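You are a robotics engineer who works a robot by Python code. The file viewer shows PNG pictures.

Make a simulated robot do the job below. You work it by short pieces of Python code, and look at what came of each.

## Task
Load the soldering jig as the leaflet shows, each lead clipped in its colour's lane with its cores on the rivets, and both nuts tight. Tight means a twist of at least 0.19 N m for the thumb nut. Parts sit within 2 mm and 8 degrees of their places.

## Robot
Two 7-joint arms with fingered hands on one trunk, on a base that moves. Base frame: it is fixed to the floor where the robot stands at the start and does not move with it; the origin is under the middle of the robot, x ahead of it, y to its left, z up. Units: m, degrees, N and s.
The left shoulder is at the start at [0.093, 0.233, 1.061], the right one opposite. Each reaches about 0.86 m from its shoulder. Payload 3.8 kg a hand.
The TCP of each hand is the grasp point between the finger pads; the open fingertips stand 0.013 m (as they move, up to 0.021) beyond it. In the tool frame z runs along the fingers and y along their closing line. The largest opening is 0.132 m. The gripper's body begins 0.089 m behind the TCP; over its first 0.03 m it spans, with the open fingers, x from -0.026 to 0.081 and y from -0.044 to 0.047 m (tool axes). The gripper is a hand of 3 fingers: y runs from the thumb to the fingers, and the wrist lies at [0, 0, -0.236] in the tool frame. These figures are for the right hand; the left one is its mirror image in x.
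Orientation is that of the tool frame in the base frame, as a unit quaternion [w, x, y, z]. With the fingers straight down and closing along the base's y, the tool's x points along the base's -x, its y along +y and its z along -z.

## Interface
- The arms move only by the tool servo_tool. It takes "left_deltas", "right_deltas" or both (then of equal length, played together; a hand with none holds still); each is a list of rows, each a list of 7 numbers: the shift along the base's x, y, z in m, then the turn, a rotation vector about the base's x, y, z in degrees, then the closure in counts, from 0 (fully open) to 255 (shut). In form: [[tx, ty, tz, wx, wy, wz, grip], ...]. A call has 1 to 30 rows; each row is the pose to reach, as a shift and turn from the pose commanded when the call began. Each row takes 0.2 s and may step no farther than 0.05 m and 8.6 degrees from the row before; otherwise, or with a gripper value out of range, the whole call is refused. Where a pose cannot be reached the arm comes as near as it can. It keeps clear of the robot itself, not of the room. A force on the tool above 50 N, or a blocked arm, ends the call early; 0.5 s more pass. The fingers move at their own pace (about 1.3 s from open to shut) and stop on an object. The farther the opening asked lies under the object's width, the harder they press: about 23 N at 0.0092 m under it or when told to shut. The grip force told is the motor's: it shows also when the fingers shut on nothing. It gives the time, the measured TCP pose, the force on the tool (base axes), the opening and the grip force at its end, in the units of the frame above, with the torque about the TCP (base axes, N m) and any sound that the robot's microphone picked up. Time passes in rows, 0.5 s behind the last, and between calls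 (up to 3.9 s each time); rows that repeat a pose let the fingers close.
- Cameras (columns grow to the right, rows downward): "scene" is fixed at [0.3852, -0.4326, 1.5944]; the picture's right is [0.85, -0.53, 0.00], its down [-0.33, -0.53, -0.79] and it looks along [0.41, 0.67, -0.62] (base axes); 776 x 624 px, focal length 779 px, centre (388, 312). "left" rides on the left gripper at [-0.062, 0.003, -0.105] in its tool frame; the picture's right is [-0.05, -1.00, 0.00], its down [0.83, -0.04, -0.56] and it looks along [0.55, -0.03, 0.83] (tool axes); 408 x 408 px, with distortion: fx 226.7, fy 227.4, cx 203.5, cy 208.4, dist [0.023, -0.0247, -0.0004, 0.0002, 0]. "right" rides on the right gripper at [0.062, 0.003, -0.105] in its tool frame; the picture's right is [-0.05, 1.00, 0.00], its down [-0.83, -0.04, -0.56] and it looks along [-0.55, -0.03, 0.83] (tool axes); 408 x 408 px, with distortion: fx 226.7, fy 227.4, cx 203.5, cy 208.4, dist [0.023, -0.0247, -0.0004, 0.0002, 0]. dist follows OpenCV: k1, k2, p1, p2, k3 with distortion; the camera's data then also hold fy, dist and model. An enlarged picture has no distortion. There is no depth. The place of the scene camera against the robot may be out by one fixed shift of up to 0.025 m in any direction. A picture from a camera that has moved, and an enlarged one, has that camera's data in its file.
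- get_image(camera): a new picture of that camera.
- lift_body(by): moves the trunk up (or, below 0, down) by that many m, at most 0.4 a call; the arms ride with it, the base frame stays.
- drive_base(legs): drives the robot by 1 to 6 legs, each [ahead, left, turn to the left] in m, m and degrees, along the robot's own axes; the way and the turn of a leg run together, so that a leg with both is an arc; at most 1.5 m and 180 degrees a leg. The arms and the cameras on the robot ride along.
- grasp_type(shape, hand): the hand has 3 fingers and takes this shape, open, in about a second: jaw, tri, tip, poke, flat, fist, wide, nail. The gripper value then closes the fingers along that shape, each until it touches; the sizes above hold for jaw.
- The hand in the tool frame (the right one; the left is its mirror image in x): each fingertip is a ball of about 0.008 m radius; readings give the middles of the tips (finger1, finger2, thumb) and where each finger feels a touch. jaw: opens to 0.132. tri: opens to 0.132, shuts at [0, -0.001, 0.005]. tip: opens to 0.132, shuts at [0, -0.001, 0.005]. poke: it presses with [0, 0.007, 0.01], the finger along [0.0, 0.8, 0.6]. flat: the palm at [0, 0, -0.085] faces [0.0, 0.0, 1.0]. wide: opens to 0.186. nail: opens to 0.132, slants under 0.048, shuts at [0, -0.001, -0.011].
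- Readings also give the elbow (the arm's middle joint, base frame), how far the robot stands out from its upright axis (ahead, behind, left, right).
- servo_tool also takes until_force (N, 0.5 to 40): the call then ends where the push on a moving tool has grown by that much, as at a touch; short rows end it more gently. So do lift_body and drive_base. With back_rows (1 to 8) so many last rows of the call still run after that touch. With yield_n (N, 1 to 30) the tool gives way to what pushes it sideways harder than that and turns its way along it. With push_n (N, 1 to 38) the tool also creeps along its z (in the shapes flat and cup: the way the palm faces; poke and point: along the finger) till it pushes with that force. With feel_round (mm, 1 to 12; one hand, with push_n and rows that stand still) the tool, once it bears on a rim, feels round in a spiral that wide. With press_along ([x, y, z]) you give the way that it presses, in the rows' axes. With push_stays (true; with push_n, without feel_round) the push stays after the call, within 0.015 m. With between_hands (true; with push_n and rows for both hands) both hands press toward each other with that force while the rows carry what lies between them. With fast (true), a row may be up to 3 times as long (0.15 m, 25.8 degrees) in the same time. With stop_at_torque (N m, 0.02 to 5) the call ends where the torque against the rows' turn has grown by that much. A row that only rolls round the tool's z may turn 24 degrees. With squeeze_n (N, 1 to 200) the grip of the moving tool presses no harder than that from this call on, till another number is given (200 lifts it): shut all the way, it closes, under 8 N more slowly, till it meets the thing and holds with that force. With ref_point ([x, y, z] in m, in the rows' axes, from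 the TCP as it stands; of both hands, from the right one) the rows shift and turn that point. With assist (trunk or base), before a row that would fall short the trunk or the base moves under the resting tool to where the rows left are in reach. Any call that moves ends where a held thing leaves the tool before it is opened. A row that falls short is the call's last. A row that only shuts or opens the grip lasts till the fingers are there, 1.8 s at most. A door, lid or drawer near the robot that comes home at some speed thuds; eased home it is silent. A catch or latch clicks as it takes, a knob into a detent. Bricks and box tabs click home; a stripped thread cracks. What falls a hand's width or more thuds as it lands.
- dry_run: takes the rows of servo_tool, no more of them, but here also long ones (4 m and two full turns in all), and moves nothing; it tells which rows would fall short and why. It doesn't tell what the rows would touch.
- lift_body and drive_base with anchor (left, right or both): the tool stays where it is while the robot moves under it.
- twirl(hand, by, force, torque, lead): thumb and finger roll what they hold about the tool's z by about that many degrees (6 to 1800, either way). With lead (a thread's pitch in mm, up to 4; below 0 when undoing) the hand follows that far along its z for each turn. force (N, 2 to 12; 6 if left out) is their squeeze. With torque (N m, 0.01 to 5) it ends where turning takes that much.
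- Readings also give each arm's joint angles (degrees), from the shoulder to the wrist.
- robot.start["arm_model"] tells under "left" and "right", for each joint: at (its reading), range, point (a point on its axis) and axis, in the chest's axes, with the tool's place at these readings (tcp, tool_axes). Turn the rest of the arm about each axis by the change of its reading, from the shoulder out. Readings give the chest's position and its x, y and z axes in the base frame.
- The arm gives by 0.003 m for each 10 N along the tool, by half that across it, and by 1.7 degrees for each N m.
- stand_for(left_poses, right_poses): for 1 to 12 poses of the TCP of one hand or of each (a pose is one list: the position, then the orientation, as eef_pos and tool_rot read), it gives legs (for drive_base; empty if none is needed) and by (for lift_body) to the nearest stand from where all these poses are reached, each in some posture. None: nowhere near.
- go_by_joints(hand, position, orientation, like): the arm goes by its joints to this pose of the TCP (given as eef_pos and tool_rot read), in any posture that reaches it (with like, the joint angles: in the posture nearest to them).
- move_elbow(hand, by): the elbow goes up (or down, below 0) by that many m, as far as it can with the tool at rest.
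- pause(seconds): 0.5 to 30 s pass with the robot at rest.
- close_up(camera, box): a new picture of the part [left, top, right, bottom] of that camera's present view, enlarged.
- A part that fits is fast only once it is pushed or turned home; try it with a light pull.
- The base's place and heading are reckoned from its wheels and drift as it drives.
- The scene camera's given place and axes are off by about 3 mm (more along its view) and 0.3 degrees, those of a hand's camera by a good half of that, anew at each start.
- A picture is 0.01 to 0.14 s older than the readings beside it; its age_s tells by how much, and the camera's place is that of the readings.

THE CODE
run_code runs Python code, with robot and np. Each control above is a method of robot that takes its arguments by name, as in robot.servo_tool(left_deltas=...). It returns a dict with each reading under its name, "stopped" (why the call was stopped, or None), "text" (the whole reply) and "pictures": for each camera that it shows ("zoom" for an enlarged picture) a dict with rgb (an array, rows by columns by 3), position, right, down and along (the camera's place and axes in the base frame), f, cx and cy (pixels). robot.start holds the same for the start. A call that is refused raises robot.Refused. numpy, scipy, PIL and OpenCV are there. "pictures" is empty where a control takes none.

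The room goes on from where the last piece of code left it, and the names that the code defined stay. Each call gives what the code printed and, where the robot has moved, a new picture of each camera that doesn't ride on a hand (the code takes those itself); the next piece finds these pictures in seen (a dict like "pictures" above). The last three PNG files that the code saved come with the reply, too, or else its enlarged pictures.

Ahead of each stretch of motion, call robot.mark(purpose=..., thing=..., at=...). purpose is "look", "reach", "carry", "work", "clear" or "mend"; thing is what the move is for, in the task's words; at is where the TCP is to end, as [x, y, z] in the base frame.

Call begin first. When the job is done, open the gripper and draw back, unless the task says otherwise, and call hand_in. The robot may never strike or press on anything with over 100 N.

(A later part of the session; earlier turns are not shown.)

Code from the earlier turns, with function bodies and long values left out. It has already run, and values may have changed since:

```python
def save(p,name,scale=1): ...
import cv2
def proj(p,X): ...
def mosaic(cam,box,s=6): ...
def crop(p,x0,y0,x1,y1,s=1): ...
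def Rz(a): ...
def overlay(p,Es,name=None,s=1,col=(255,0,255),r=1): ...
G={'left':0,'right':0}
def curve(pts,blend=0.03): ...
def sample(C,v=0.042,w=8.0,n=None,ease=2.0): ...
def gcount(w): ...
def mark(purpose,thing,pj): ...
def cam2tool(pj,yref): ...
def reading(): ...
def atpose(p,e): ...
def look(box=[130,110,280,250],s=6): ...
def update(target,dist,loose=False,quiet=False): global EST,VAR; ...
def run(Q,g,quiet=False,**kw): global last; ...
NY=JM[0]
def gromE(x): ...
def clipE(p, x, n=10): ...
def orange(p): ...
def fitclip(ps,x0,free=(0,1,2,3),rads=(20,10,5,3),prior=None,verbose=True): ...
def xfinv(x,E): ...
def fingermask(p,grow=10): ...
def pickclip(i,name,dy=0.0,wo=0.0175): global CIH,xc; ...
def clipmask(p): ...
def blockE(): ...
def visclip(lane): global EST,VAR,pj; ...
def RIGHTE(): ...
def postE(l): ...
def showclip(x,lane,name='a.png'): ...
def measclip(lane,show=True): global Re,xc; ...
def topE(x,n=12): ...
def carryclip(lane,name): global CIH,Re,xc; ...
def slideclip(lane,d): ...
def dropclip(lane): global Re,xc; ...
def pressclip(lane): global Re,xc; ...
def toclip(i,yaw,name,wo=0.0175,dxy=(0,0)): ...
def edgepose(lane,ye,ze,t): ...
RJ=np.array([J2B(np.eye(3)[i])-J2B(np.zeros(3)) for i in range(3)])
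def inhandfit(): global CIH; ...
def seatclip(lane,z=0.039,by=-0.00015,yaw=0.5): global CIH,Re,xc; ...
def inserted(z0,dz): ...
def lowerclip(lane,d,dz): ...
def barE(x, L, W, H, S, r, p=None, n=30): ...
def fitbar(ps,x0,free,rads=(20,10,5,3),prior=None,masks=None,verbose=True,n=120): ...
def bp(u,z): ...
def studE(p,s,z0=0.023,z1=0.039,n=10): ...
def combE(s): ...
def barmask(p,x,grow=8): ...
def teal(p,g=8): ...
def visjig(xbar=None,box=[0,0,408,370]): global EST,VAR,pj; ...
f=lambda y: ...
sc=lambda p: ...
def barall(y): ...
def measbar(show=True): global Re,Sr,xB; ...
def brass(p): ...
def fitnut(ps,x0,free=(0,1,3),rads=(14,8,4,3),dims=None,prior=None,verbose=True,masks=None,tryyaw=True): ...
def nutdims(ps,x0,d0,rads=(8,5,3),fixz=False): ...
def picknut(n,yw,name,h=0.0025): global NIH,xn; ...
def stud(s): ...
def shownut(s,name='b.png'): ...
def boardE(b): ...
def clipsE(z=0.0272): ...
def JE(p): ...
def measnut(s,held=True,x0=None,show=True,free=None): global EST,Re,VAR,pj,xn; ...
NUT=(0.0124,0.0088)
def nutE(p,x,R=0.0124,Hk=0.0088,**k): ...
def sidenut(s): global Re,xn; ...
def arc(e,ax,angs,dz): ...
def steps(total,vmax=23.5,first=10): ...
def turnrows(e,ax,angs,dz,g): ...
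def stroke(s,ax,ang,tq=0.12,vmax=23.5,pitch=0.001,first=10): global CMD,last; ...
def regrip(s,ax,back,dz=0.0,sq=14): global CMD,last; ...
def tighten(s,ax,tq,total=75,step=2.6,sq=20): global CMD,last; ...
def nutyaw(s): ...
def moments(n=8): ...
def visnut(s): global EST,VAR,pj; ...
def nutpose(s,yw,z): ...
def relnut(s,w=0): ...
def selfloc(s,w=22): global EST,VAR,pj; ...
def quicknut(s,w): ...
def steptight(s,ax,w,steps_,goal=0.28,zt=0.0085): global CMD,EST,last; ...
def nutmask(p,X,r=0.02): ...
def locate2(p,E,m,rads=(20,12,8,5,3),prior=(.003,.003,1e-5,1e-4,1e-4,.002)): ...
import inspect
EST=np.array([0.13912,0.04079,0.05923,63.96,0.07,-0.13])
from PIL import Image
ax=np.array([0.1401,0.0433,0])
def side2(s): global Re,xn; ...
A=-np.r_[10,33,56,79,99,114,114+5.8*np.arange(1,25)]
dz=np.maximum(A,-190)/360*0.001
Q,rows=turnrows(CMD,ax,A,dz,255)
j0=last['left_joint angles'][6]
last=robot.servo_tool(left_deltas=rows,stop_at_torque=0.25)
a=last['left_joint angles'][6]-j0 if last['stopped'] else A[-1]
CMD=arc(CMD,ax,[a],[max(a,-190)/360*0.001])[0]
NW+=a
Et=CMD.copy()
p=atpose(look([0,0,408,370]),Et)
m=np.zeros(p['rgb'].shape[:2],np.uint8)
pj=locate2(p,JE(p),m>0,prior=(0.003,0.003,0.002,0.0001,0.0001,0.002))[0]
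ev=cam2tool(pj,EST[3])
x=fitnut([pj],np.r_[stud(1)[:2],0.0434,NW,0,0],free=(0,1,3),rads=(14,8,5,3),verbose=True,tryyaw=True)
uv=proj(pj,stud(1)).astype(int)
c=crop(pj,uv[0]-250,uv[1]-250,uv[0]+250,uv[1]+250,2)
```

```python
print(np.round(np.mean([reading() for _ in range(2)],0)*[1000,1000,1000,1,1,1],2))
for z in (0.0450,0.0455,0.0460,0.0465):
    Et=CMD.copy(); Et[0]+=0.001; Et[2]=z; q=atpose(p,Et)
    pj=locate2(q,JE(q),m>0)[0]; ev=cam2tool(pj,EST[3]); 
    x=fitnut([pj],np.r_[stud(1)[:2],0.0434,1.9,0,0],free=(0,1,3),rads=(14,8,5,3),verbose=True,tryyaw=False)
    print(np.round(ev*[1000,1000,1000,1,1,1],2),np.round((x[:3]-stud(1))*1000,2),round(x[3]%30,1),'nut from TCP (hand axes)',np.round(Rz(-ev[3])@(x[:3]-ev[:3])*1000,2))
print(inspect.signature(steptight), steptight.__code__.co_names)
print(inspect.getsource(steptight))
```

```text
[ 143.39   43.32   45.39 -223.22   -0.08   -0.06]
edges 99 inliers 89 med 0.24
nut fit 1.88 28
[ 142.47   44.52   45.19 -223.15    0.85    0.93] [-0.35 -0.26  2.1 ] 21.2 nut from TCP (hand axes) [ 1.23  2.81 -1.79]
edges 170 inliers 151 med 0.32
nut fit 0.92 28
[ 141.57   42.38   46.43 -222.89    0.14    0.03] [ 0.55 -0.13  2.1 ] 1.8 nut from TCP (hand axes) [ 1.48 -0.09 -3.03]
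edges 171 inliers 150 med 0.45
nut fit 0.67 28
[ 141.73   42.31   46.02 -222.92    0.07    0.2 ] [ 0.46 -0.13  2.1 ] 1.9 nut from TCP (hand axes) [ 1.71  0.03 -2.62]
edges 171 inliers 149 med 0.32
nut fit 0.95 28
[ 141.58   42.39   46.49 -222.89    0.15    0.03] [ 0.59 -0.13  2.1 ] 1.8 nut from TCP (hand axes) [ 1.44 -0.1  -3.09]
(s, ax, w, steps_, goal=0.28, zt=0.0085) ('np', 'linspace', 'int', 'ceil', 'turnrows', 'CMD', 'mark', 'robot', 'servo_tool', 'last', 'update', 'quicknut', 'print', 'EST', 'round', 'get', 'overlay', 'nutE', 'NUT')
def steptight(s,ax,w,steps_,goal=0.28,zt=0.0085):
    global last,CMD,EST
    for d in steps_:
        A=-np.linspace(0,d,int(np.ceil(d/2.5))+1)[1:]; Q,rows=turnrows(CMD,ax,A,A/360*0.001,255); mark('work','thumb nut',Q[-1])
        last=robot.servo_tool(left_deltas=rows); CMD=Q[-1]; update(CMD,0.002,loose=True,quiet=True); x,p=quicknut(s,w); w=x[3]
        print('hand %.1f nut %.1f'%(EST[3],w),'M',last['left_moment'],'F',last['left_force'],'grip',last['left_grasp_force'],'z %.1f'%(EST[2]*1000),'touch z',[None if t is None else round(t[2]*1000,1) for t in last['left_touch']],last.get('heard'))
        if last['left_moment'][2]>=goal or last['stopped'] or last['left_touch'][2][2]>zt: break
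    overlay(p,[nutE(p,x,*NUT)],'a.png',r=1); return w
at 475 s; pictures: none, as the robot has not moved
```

```python
CMD=np.array([0.1417,0.0423,0.0456,-223.1,0.07,0.1]); ax=np.array([0.1402,0.0435,0])
A=np.array([0,10,32,54,75,85,85,85]); zz=np.array([45.8,45.9,45.9,45.9,45.4,45.0,45.0,45.0])/1000
Q=[]
for i,(a,z) in enumerate(zip(A,zz)):
    q=arc(CMD,ax,[a],[0])[0]; t=ax-Rz(q[3])@[0.00055,0.0013,0]; k=min(1,i/3); q[:2]=q[:2]*(1-k)+t[:2]*k; q[2]=z; Q.append(q)
g=[gcount(0.027)]*6+[255,255]
rows=[[*map(float,RJ.T@(q[:3]-CMD[:3])),0,0,float(a),int(k)] for q,a,k in zip(Q,A,g)]
mark('work','thumb nut',Q[-1]); last=robot.servo_tool(left_deltas=rows,squeeze_n=200); G['left']=255; CMD=Q[-1]; update(CMD,0.002,loose=True); print(last['left_moment'],last['left_fingertips'])
p=atpose(look([0,0,408,370]),CMD); m=np.zeros(p['rgb'].shape[:2],np.uint8); uv=proj(p,stud(1)+[0,0,0.003]); cv2.circle(m,(int(uv[0]),int(uv[1])),185,1,-1)
x=fitnut([p],np.r_[stud(1)[:2],0.0434,1.9,0,0],free=(0,1,3),rads=(20,14,8,5,3),verbose=True,tryyaw=False); print(np.round((x[:3]-stud(1))*1000,2),round(x[3]%30,1),'nut from TCP (hand axes)',np.round(Rz(-CMD[3])@(x[:3]-CMD[:3])*1000,2))
uv=proj(p,stud(1)).astype(int); c=crop(p,uv[0]-350,uv[1]-350,uv[0]+350,uv[1]+350,1.5); overlay(c,[nutE(c,x,*NUT)],r=1).save('a.png')
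NW=1.9; side2(1)
```

```text
t=479 [ 139.9   47.    44.6 -138.4    0.2    0.1] err [ 0.2  2.2 -0.4 -0.3  0.3 -0. ] w=16.6 grip=16.3 F=[0.6, 0.1, 0.8] [123   4 -69  49  87 -94 -67] {'left_mean force': [0.71, 0.03, 0.8], 'left_touch': [[-0.0091, 0.0106, 0.0049], [0.0066, 0.0107, 0.0041], [-0.0015, -0.0102, 0.0029]]}
[-0.04, -0.02, 0.0] [[-0.0126, 0.0169, 0.005], [0.0115, 0.0144, 0.0035], [0.0008, -0.0159, 0.0031]]
nut fit 0.29 25
[-0.15 -0.19  2.1 ] 2.9 nut from TCP (hand axes) [ 0.88  1.14 -1.6 ]
nut fit 1.43 20
nut [0.   1.61 3.02] TCP above 0.3
at 479 s; pictures: scene, a.png, b.png
```

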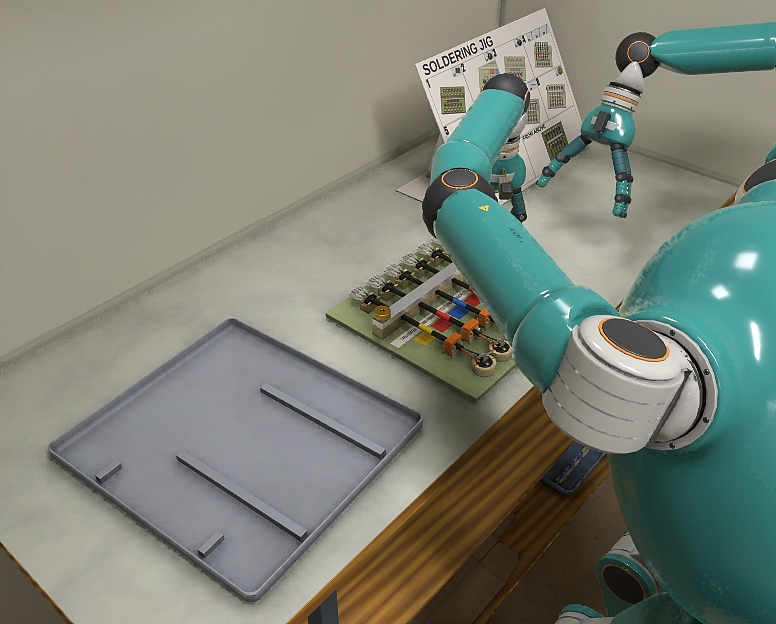

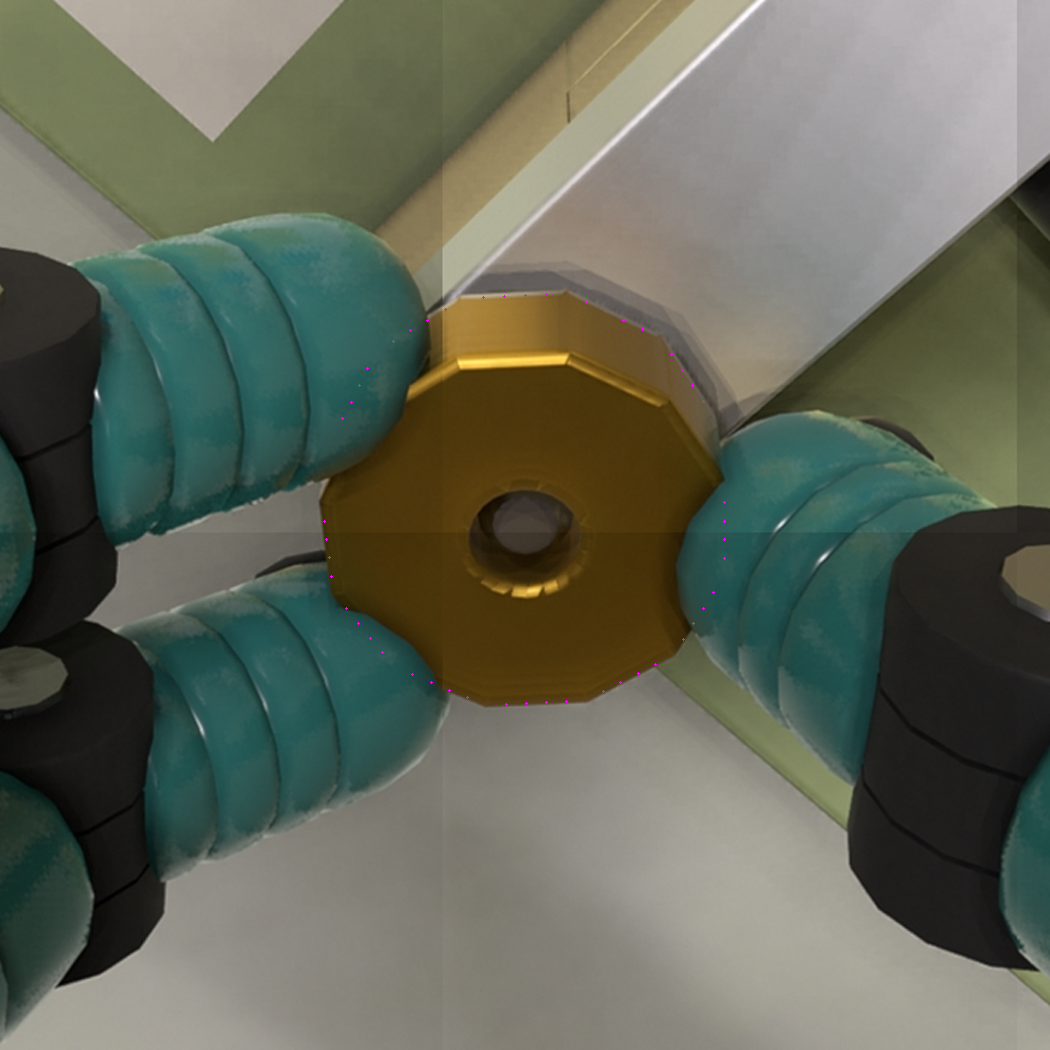

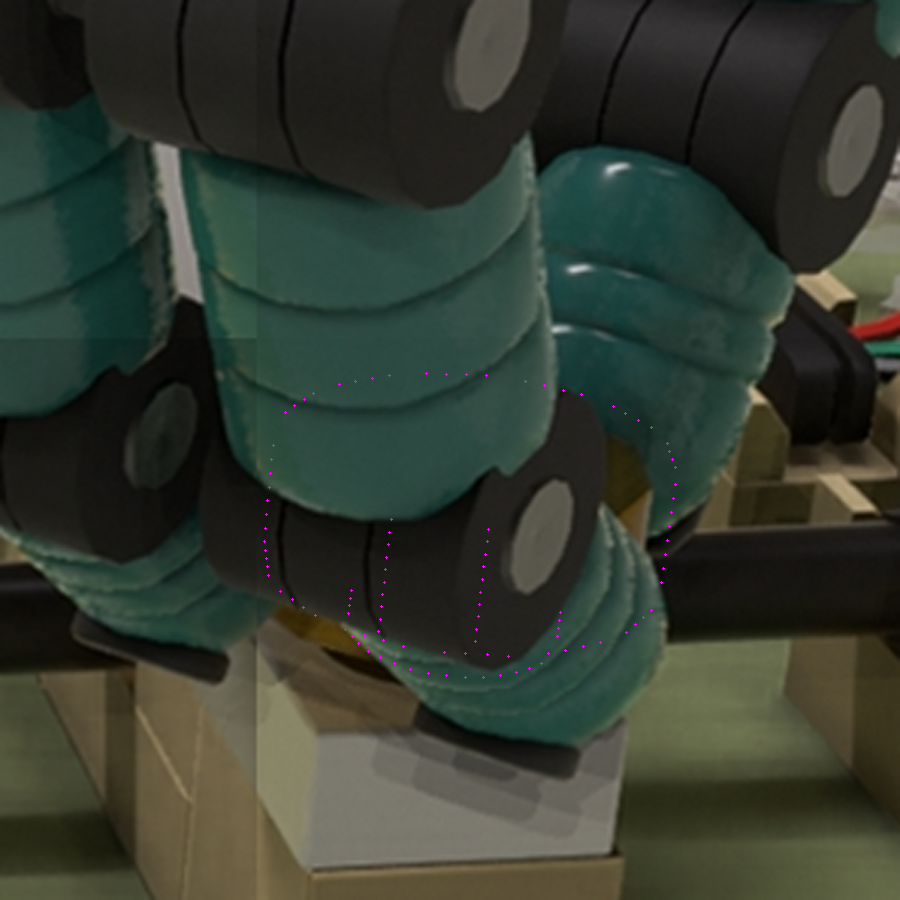

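```python
ax=np.r_[x[:2],0]
tighten(1,ax,0.27,total=40,step=5,sq=200)
p=atpose(look([100,90,310,290]),CMD)
x2=fitnut([p],np.r_[stud(1)[:2],0.0434,x[3],0,0],free=(0,1,3),rads=(20,14,8,5,3),verbose=True,tryyaw=True); print(np.round((x2[:3]-stud(1))*1000,2),round(x2[3]%30,1),'nut from TCP (hand axes)',np.round(Rz(-CMD[3])@(x2[:3]-CMD[:3])*1000,2), 'CMD yaw',CMD[3],'EST yaw',EST[3])
overlay(p,[nutE(p,x2,*NUT)],r=1).save('a.png')
```

```text
t=483 [ 142.4   46.    45.  -176.9    0.1   -0.3] err [ 1.8  1.5  0.1 -0.1  0.1 -0.4] w=15.7 grip=23.1 F=[1.3, 0.7, 0.3] [ 122    3  -68   49   86  -95 -106] {'stopped': 'stopped in row 9 (left hand): the torque grew by the amount asked; the commanded pose is now the measured one', 'left_touch': [[-0.0092, 0.0112, 0.0049], [0.0074, 0.0092, 0.0037], [0.0002, -0.0107, 0.0025]], 'stopped in row 9 (left hand)': 'the torque grew by the amount asked; the commanded pose is now the measured one'}
turned -38.7 moment [-0.05, -0.05, 0.26] heard None
nut fit 0.43 25
[-0.8   0.28  2.1 ] 3.2 nut from TCP (hand axes) [ 1.5   0.64 -1.49] CMD yaw -176.8 EST yaw -176.93542303023546
at 483 s; pictures: scene, a.png
```

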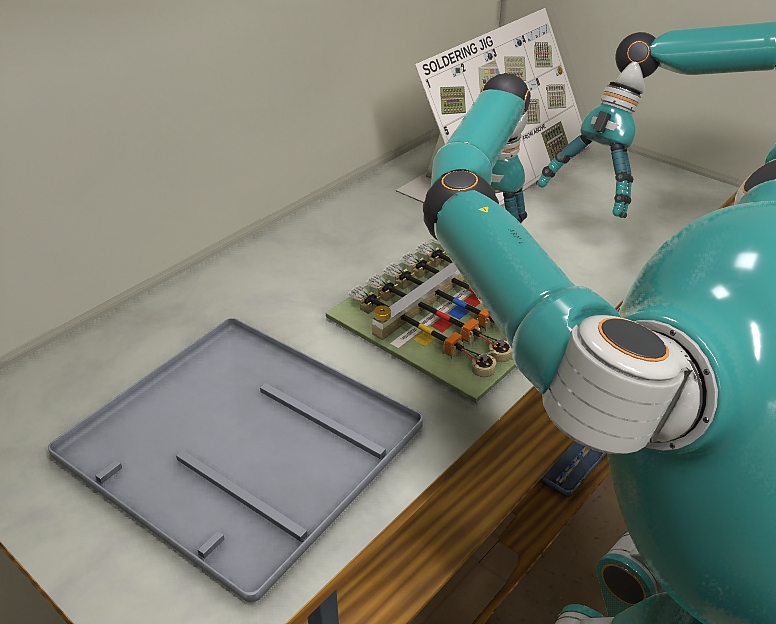

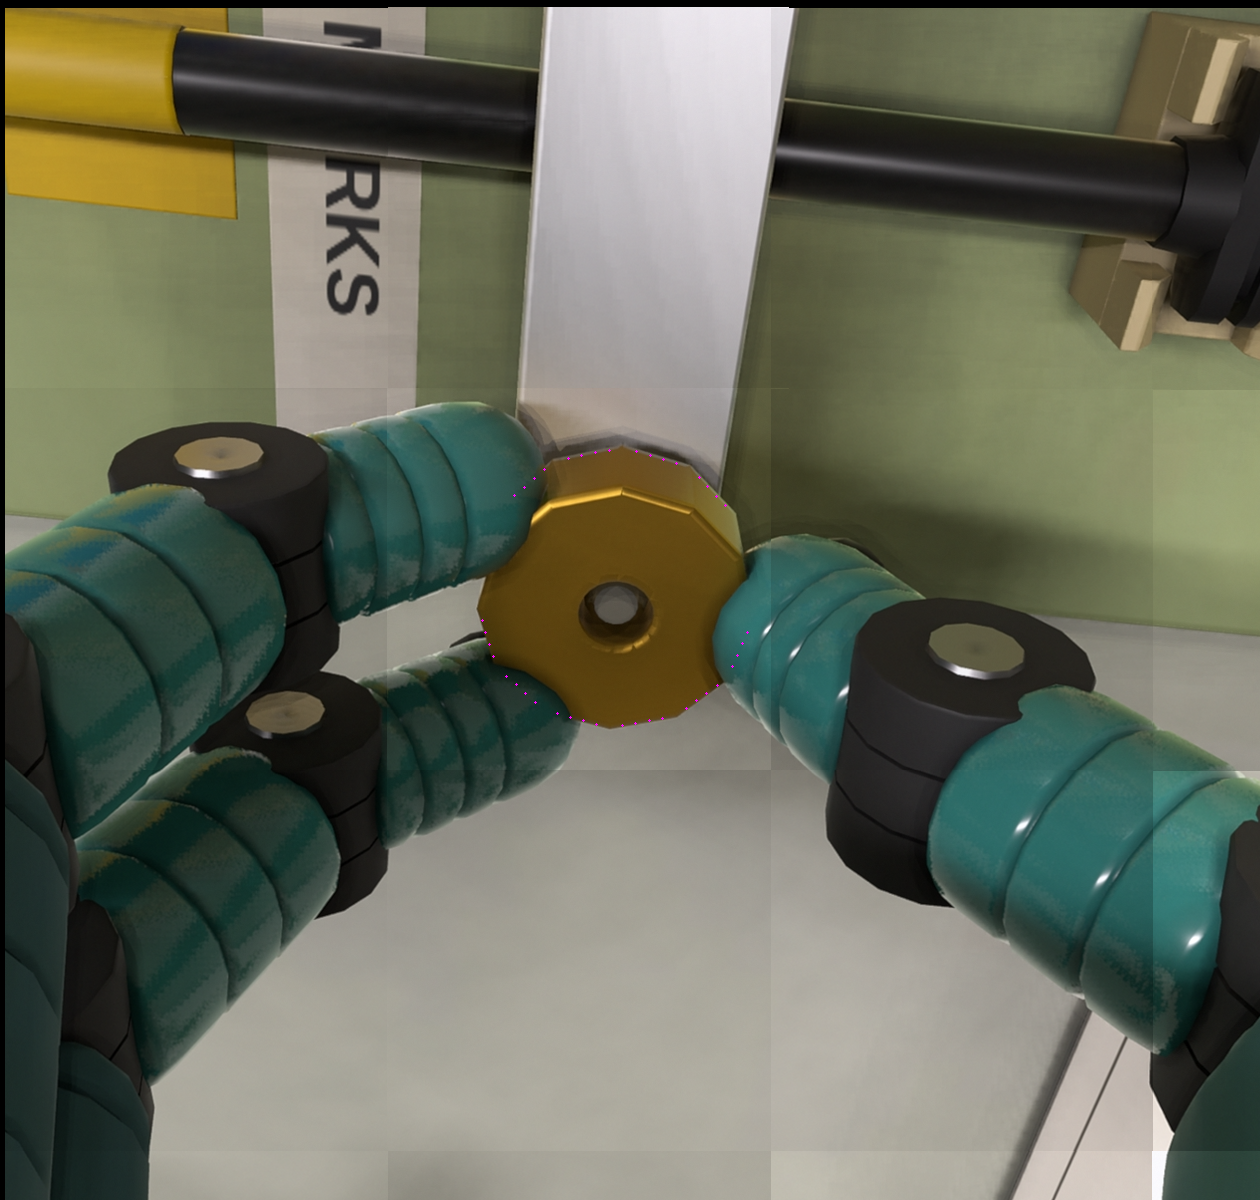

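```python
EST=CMD.copy(); EST[4:]=0
tgt=np.array([0.04,-0.015,0.19,-100,0,0])
up=EST.copy(); up[2]=0.085
Q=sample(curve([EST,up,tgt],0.03),0.035,8.0,ease=2.0)
Q=np.vstack([EST[None],Q]); g=np.r_[gcount(0.03),[gcount(0.03) if q[2]<0.065 else 0 for q in Q[1:]]]
print(len(Q),np.round(Q[:6]*[1000,1000,1000,1,1,1],1),g,NY)
mark('clear','thumb nut',tgt); r=run(Q,g)
p=look([0,0,408,300]); Image.fromarray(p['rgb']).resize((1836,1350)).save('a.png')
save(sc(mosaic('scene',[320,200,620,410],6)),'c.png')
```

```text
14 [[ 140.7   44.6   44.9 -176.8    0.     0. ]
 [ 140.7   44.6   53.5 -176.8    0.     0. ]
 [ 138.5   43.3   78.4 -175.1    0.     0. ]
 [ 128.6   37.4   96.6 -167.6    0.     0. ]
 [ 118.7   31.6  107.9 -160.1    0.     0. ]
 [ 108.9   25.8  118.2 -152.5    0.     0. ]] [197 197   0   0   0   0   0   0   0   0   0   0   0   0] -0.1167926250667506
t=488 [  40.5  -13.6  189.9 -100.5    0.2    0.1] err [ 0.6  1.8 -0.1 -0.6  0.3  0.2] w=132.0 grip=0.1 F=[0.1, 1.4, 0.0] [ 129   26  -60   82  101 -107  -12] {}
at 488 s; pictures: scene, a.png, c.png
```

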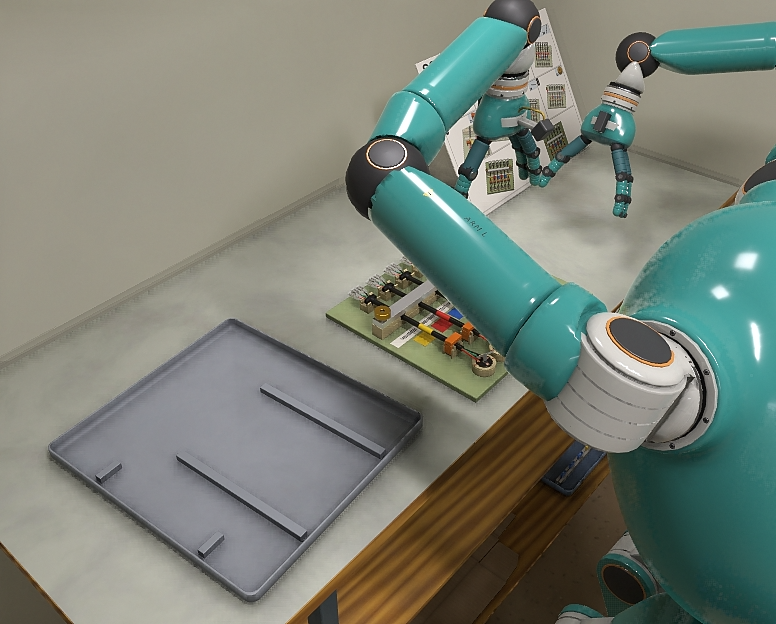

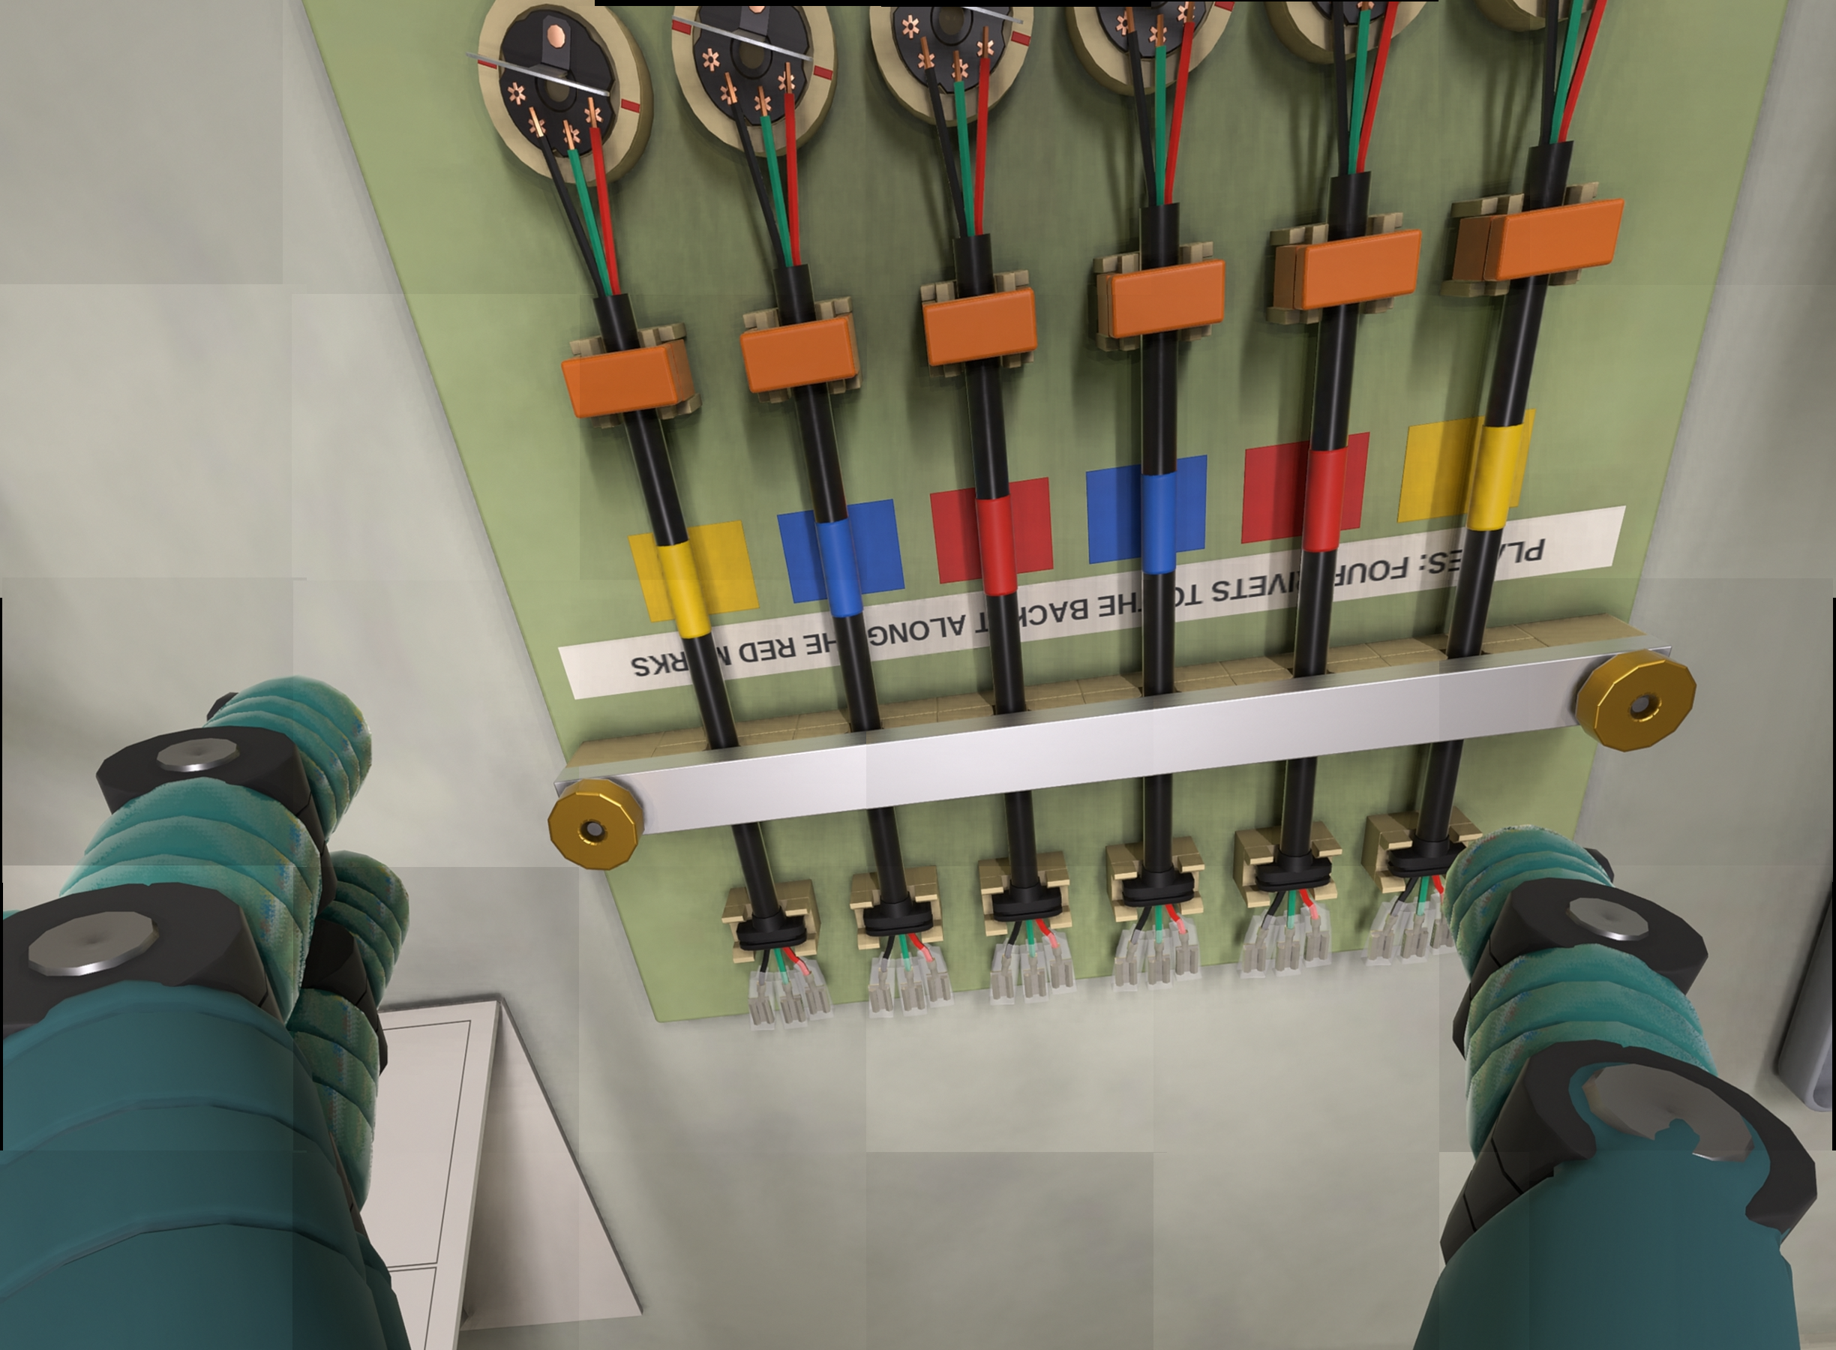

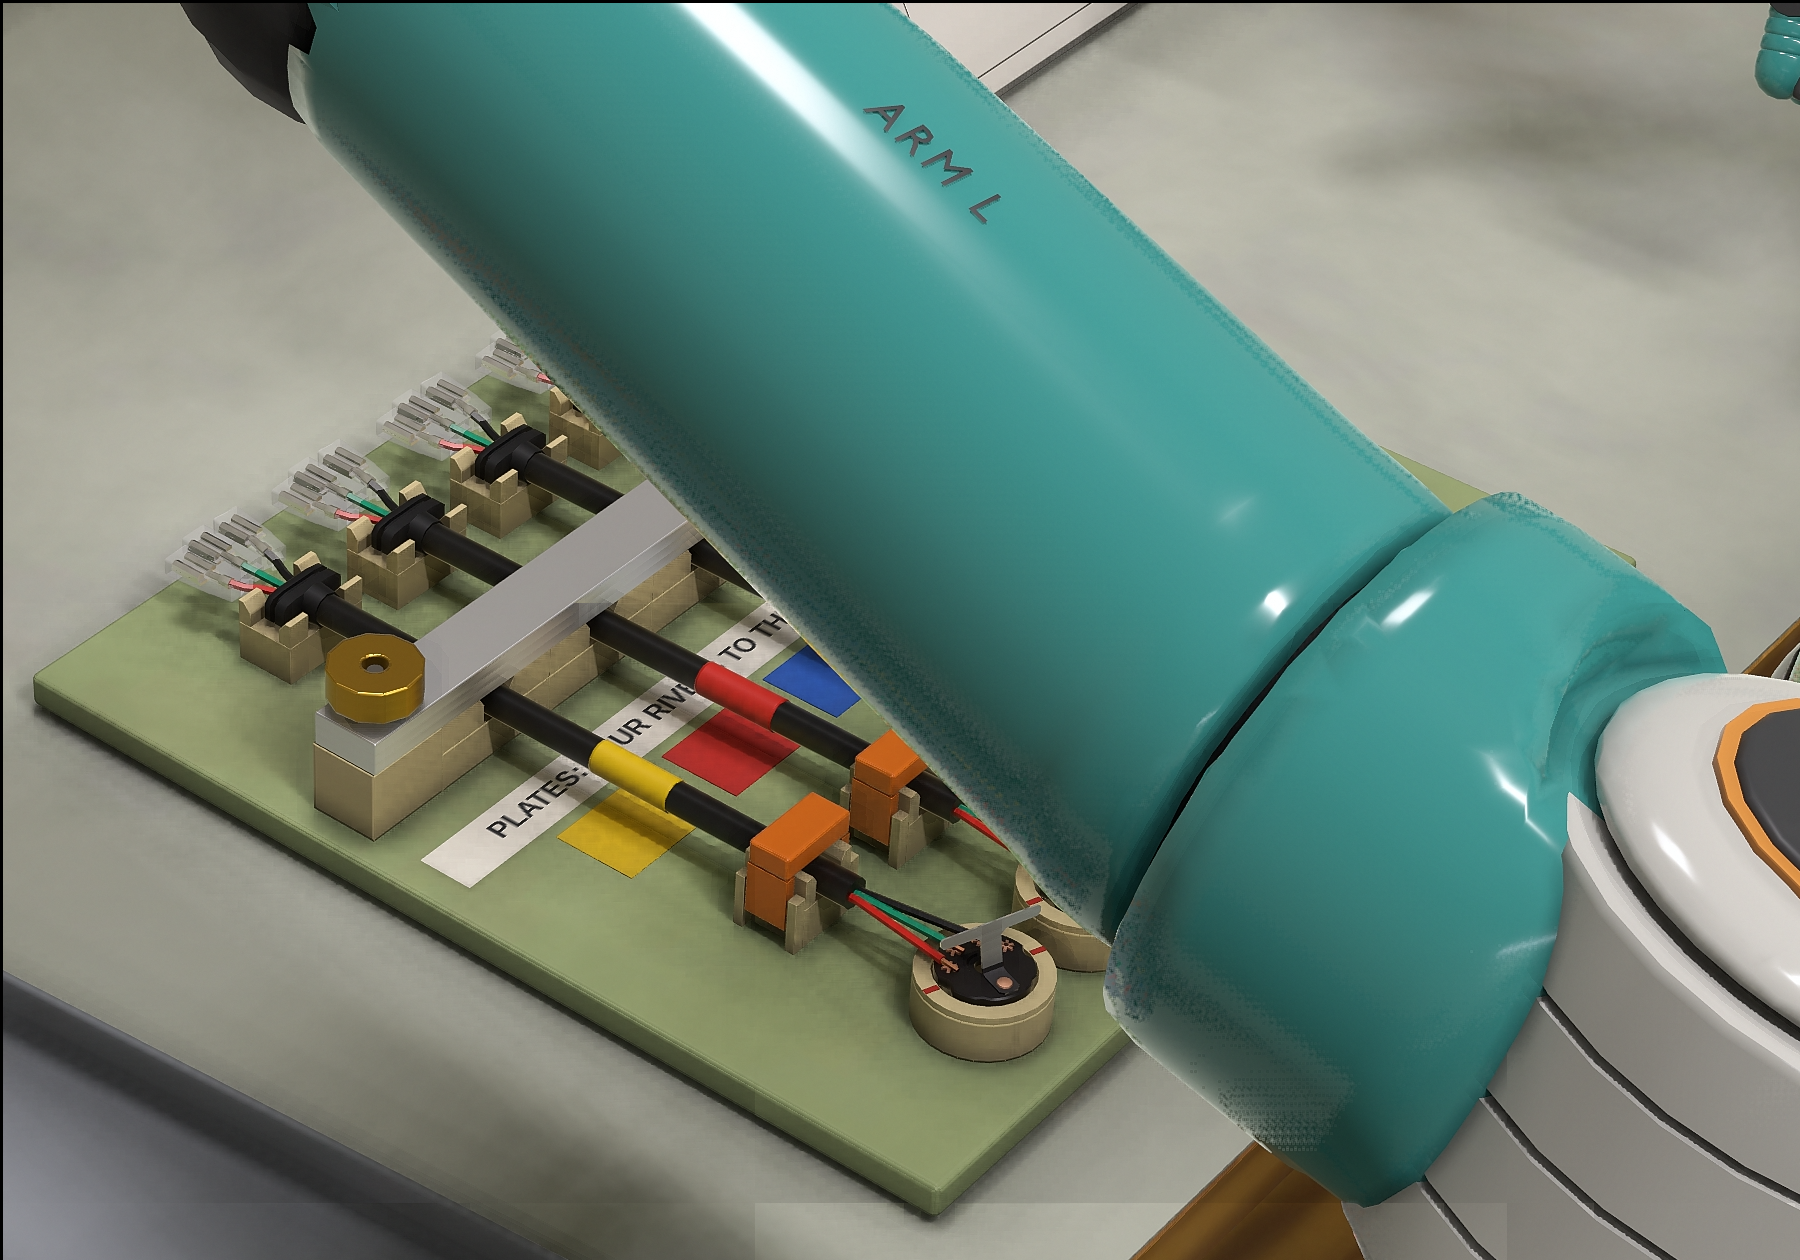

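```python
p=look([90,0,330,60]); Image.fromarray(p['rgb']).rotate(180).save('a.png')
q=mosaic('right',[0,60,408,408],4); Image.fromarray(q['rgb']).rotate(180).save('b.png')
c=robot.close_up(camera='scene',box=[455,335,515,385])['pictures']['zoom']; Image.fromarray(c['rgb']).save('c.png')
```

```text
at 488 s; pictures: a.png, b.png, c.png
```

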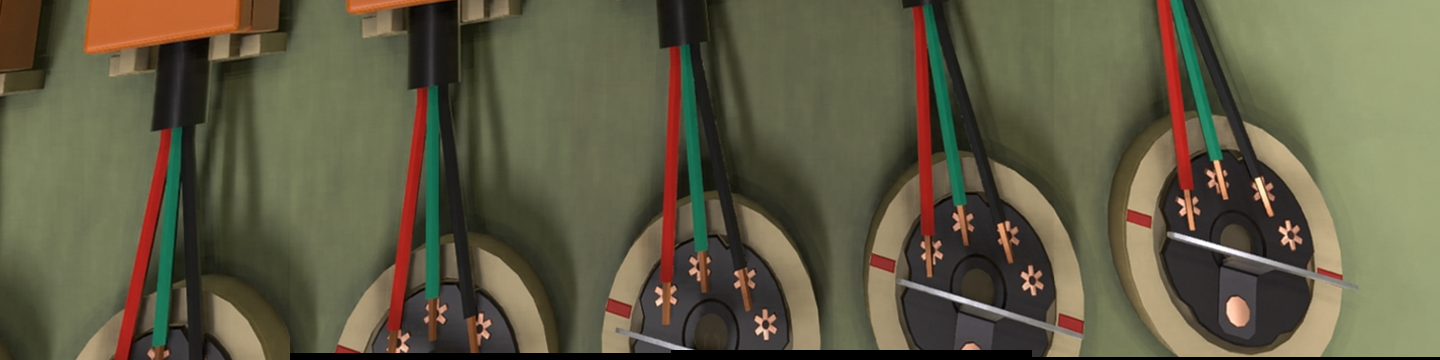

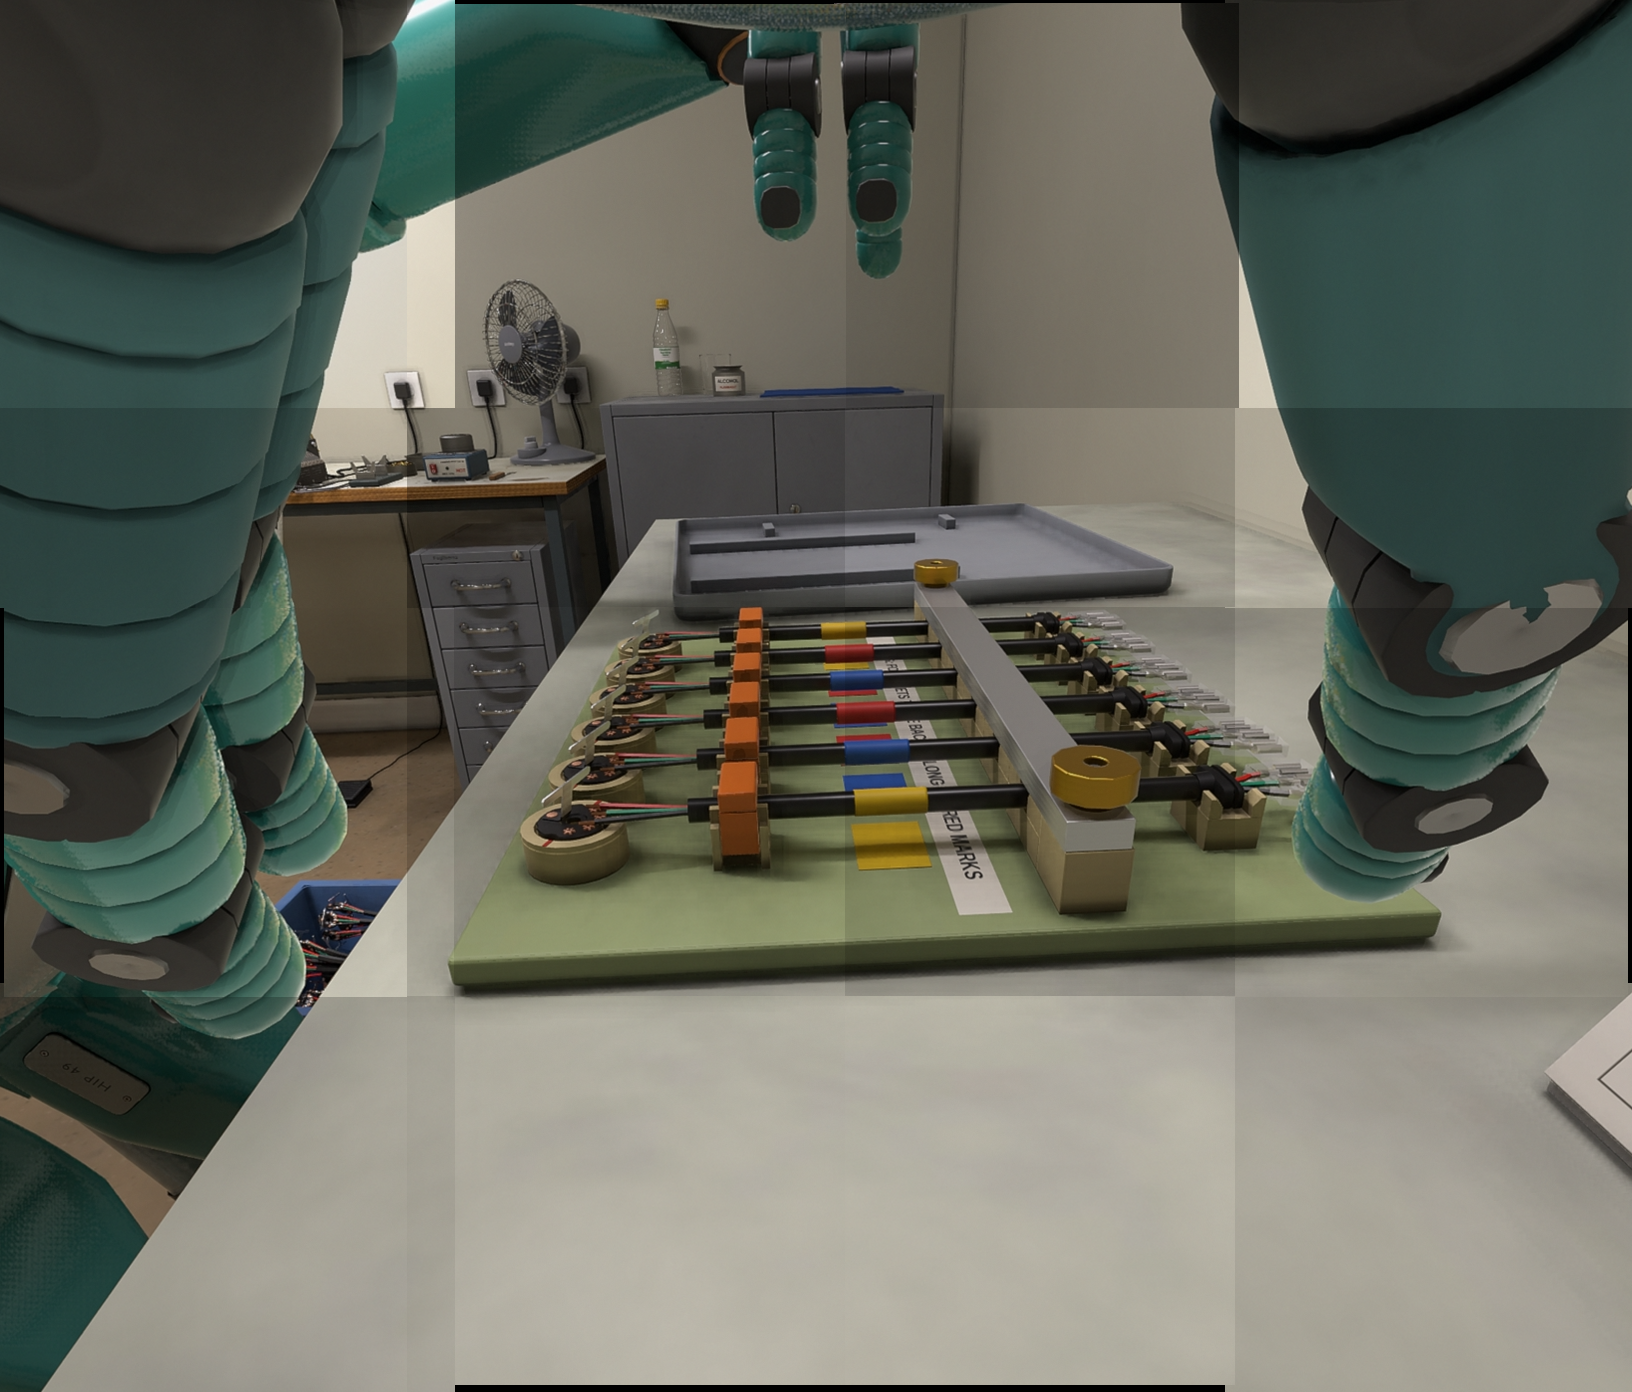

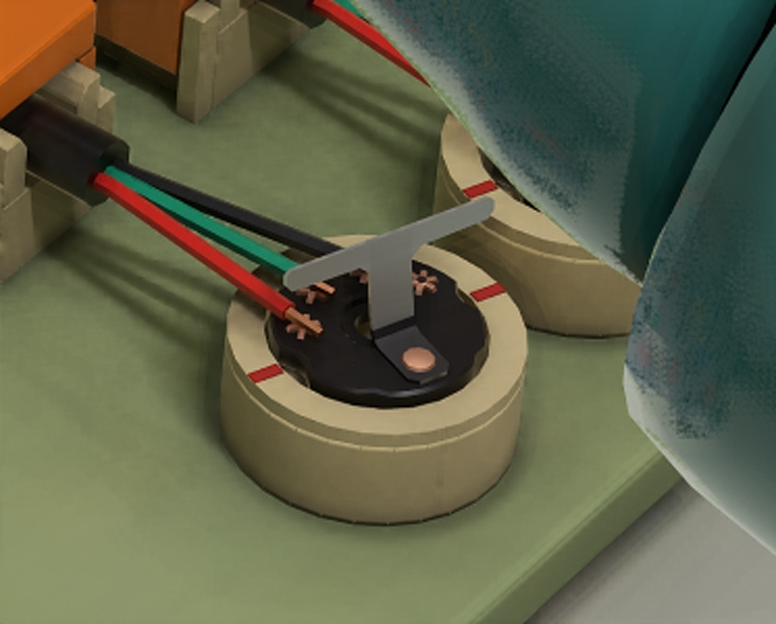

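Request:
hand_in()

```text
Handed in.
```

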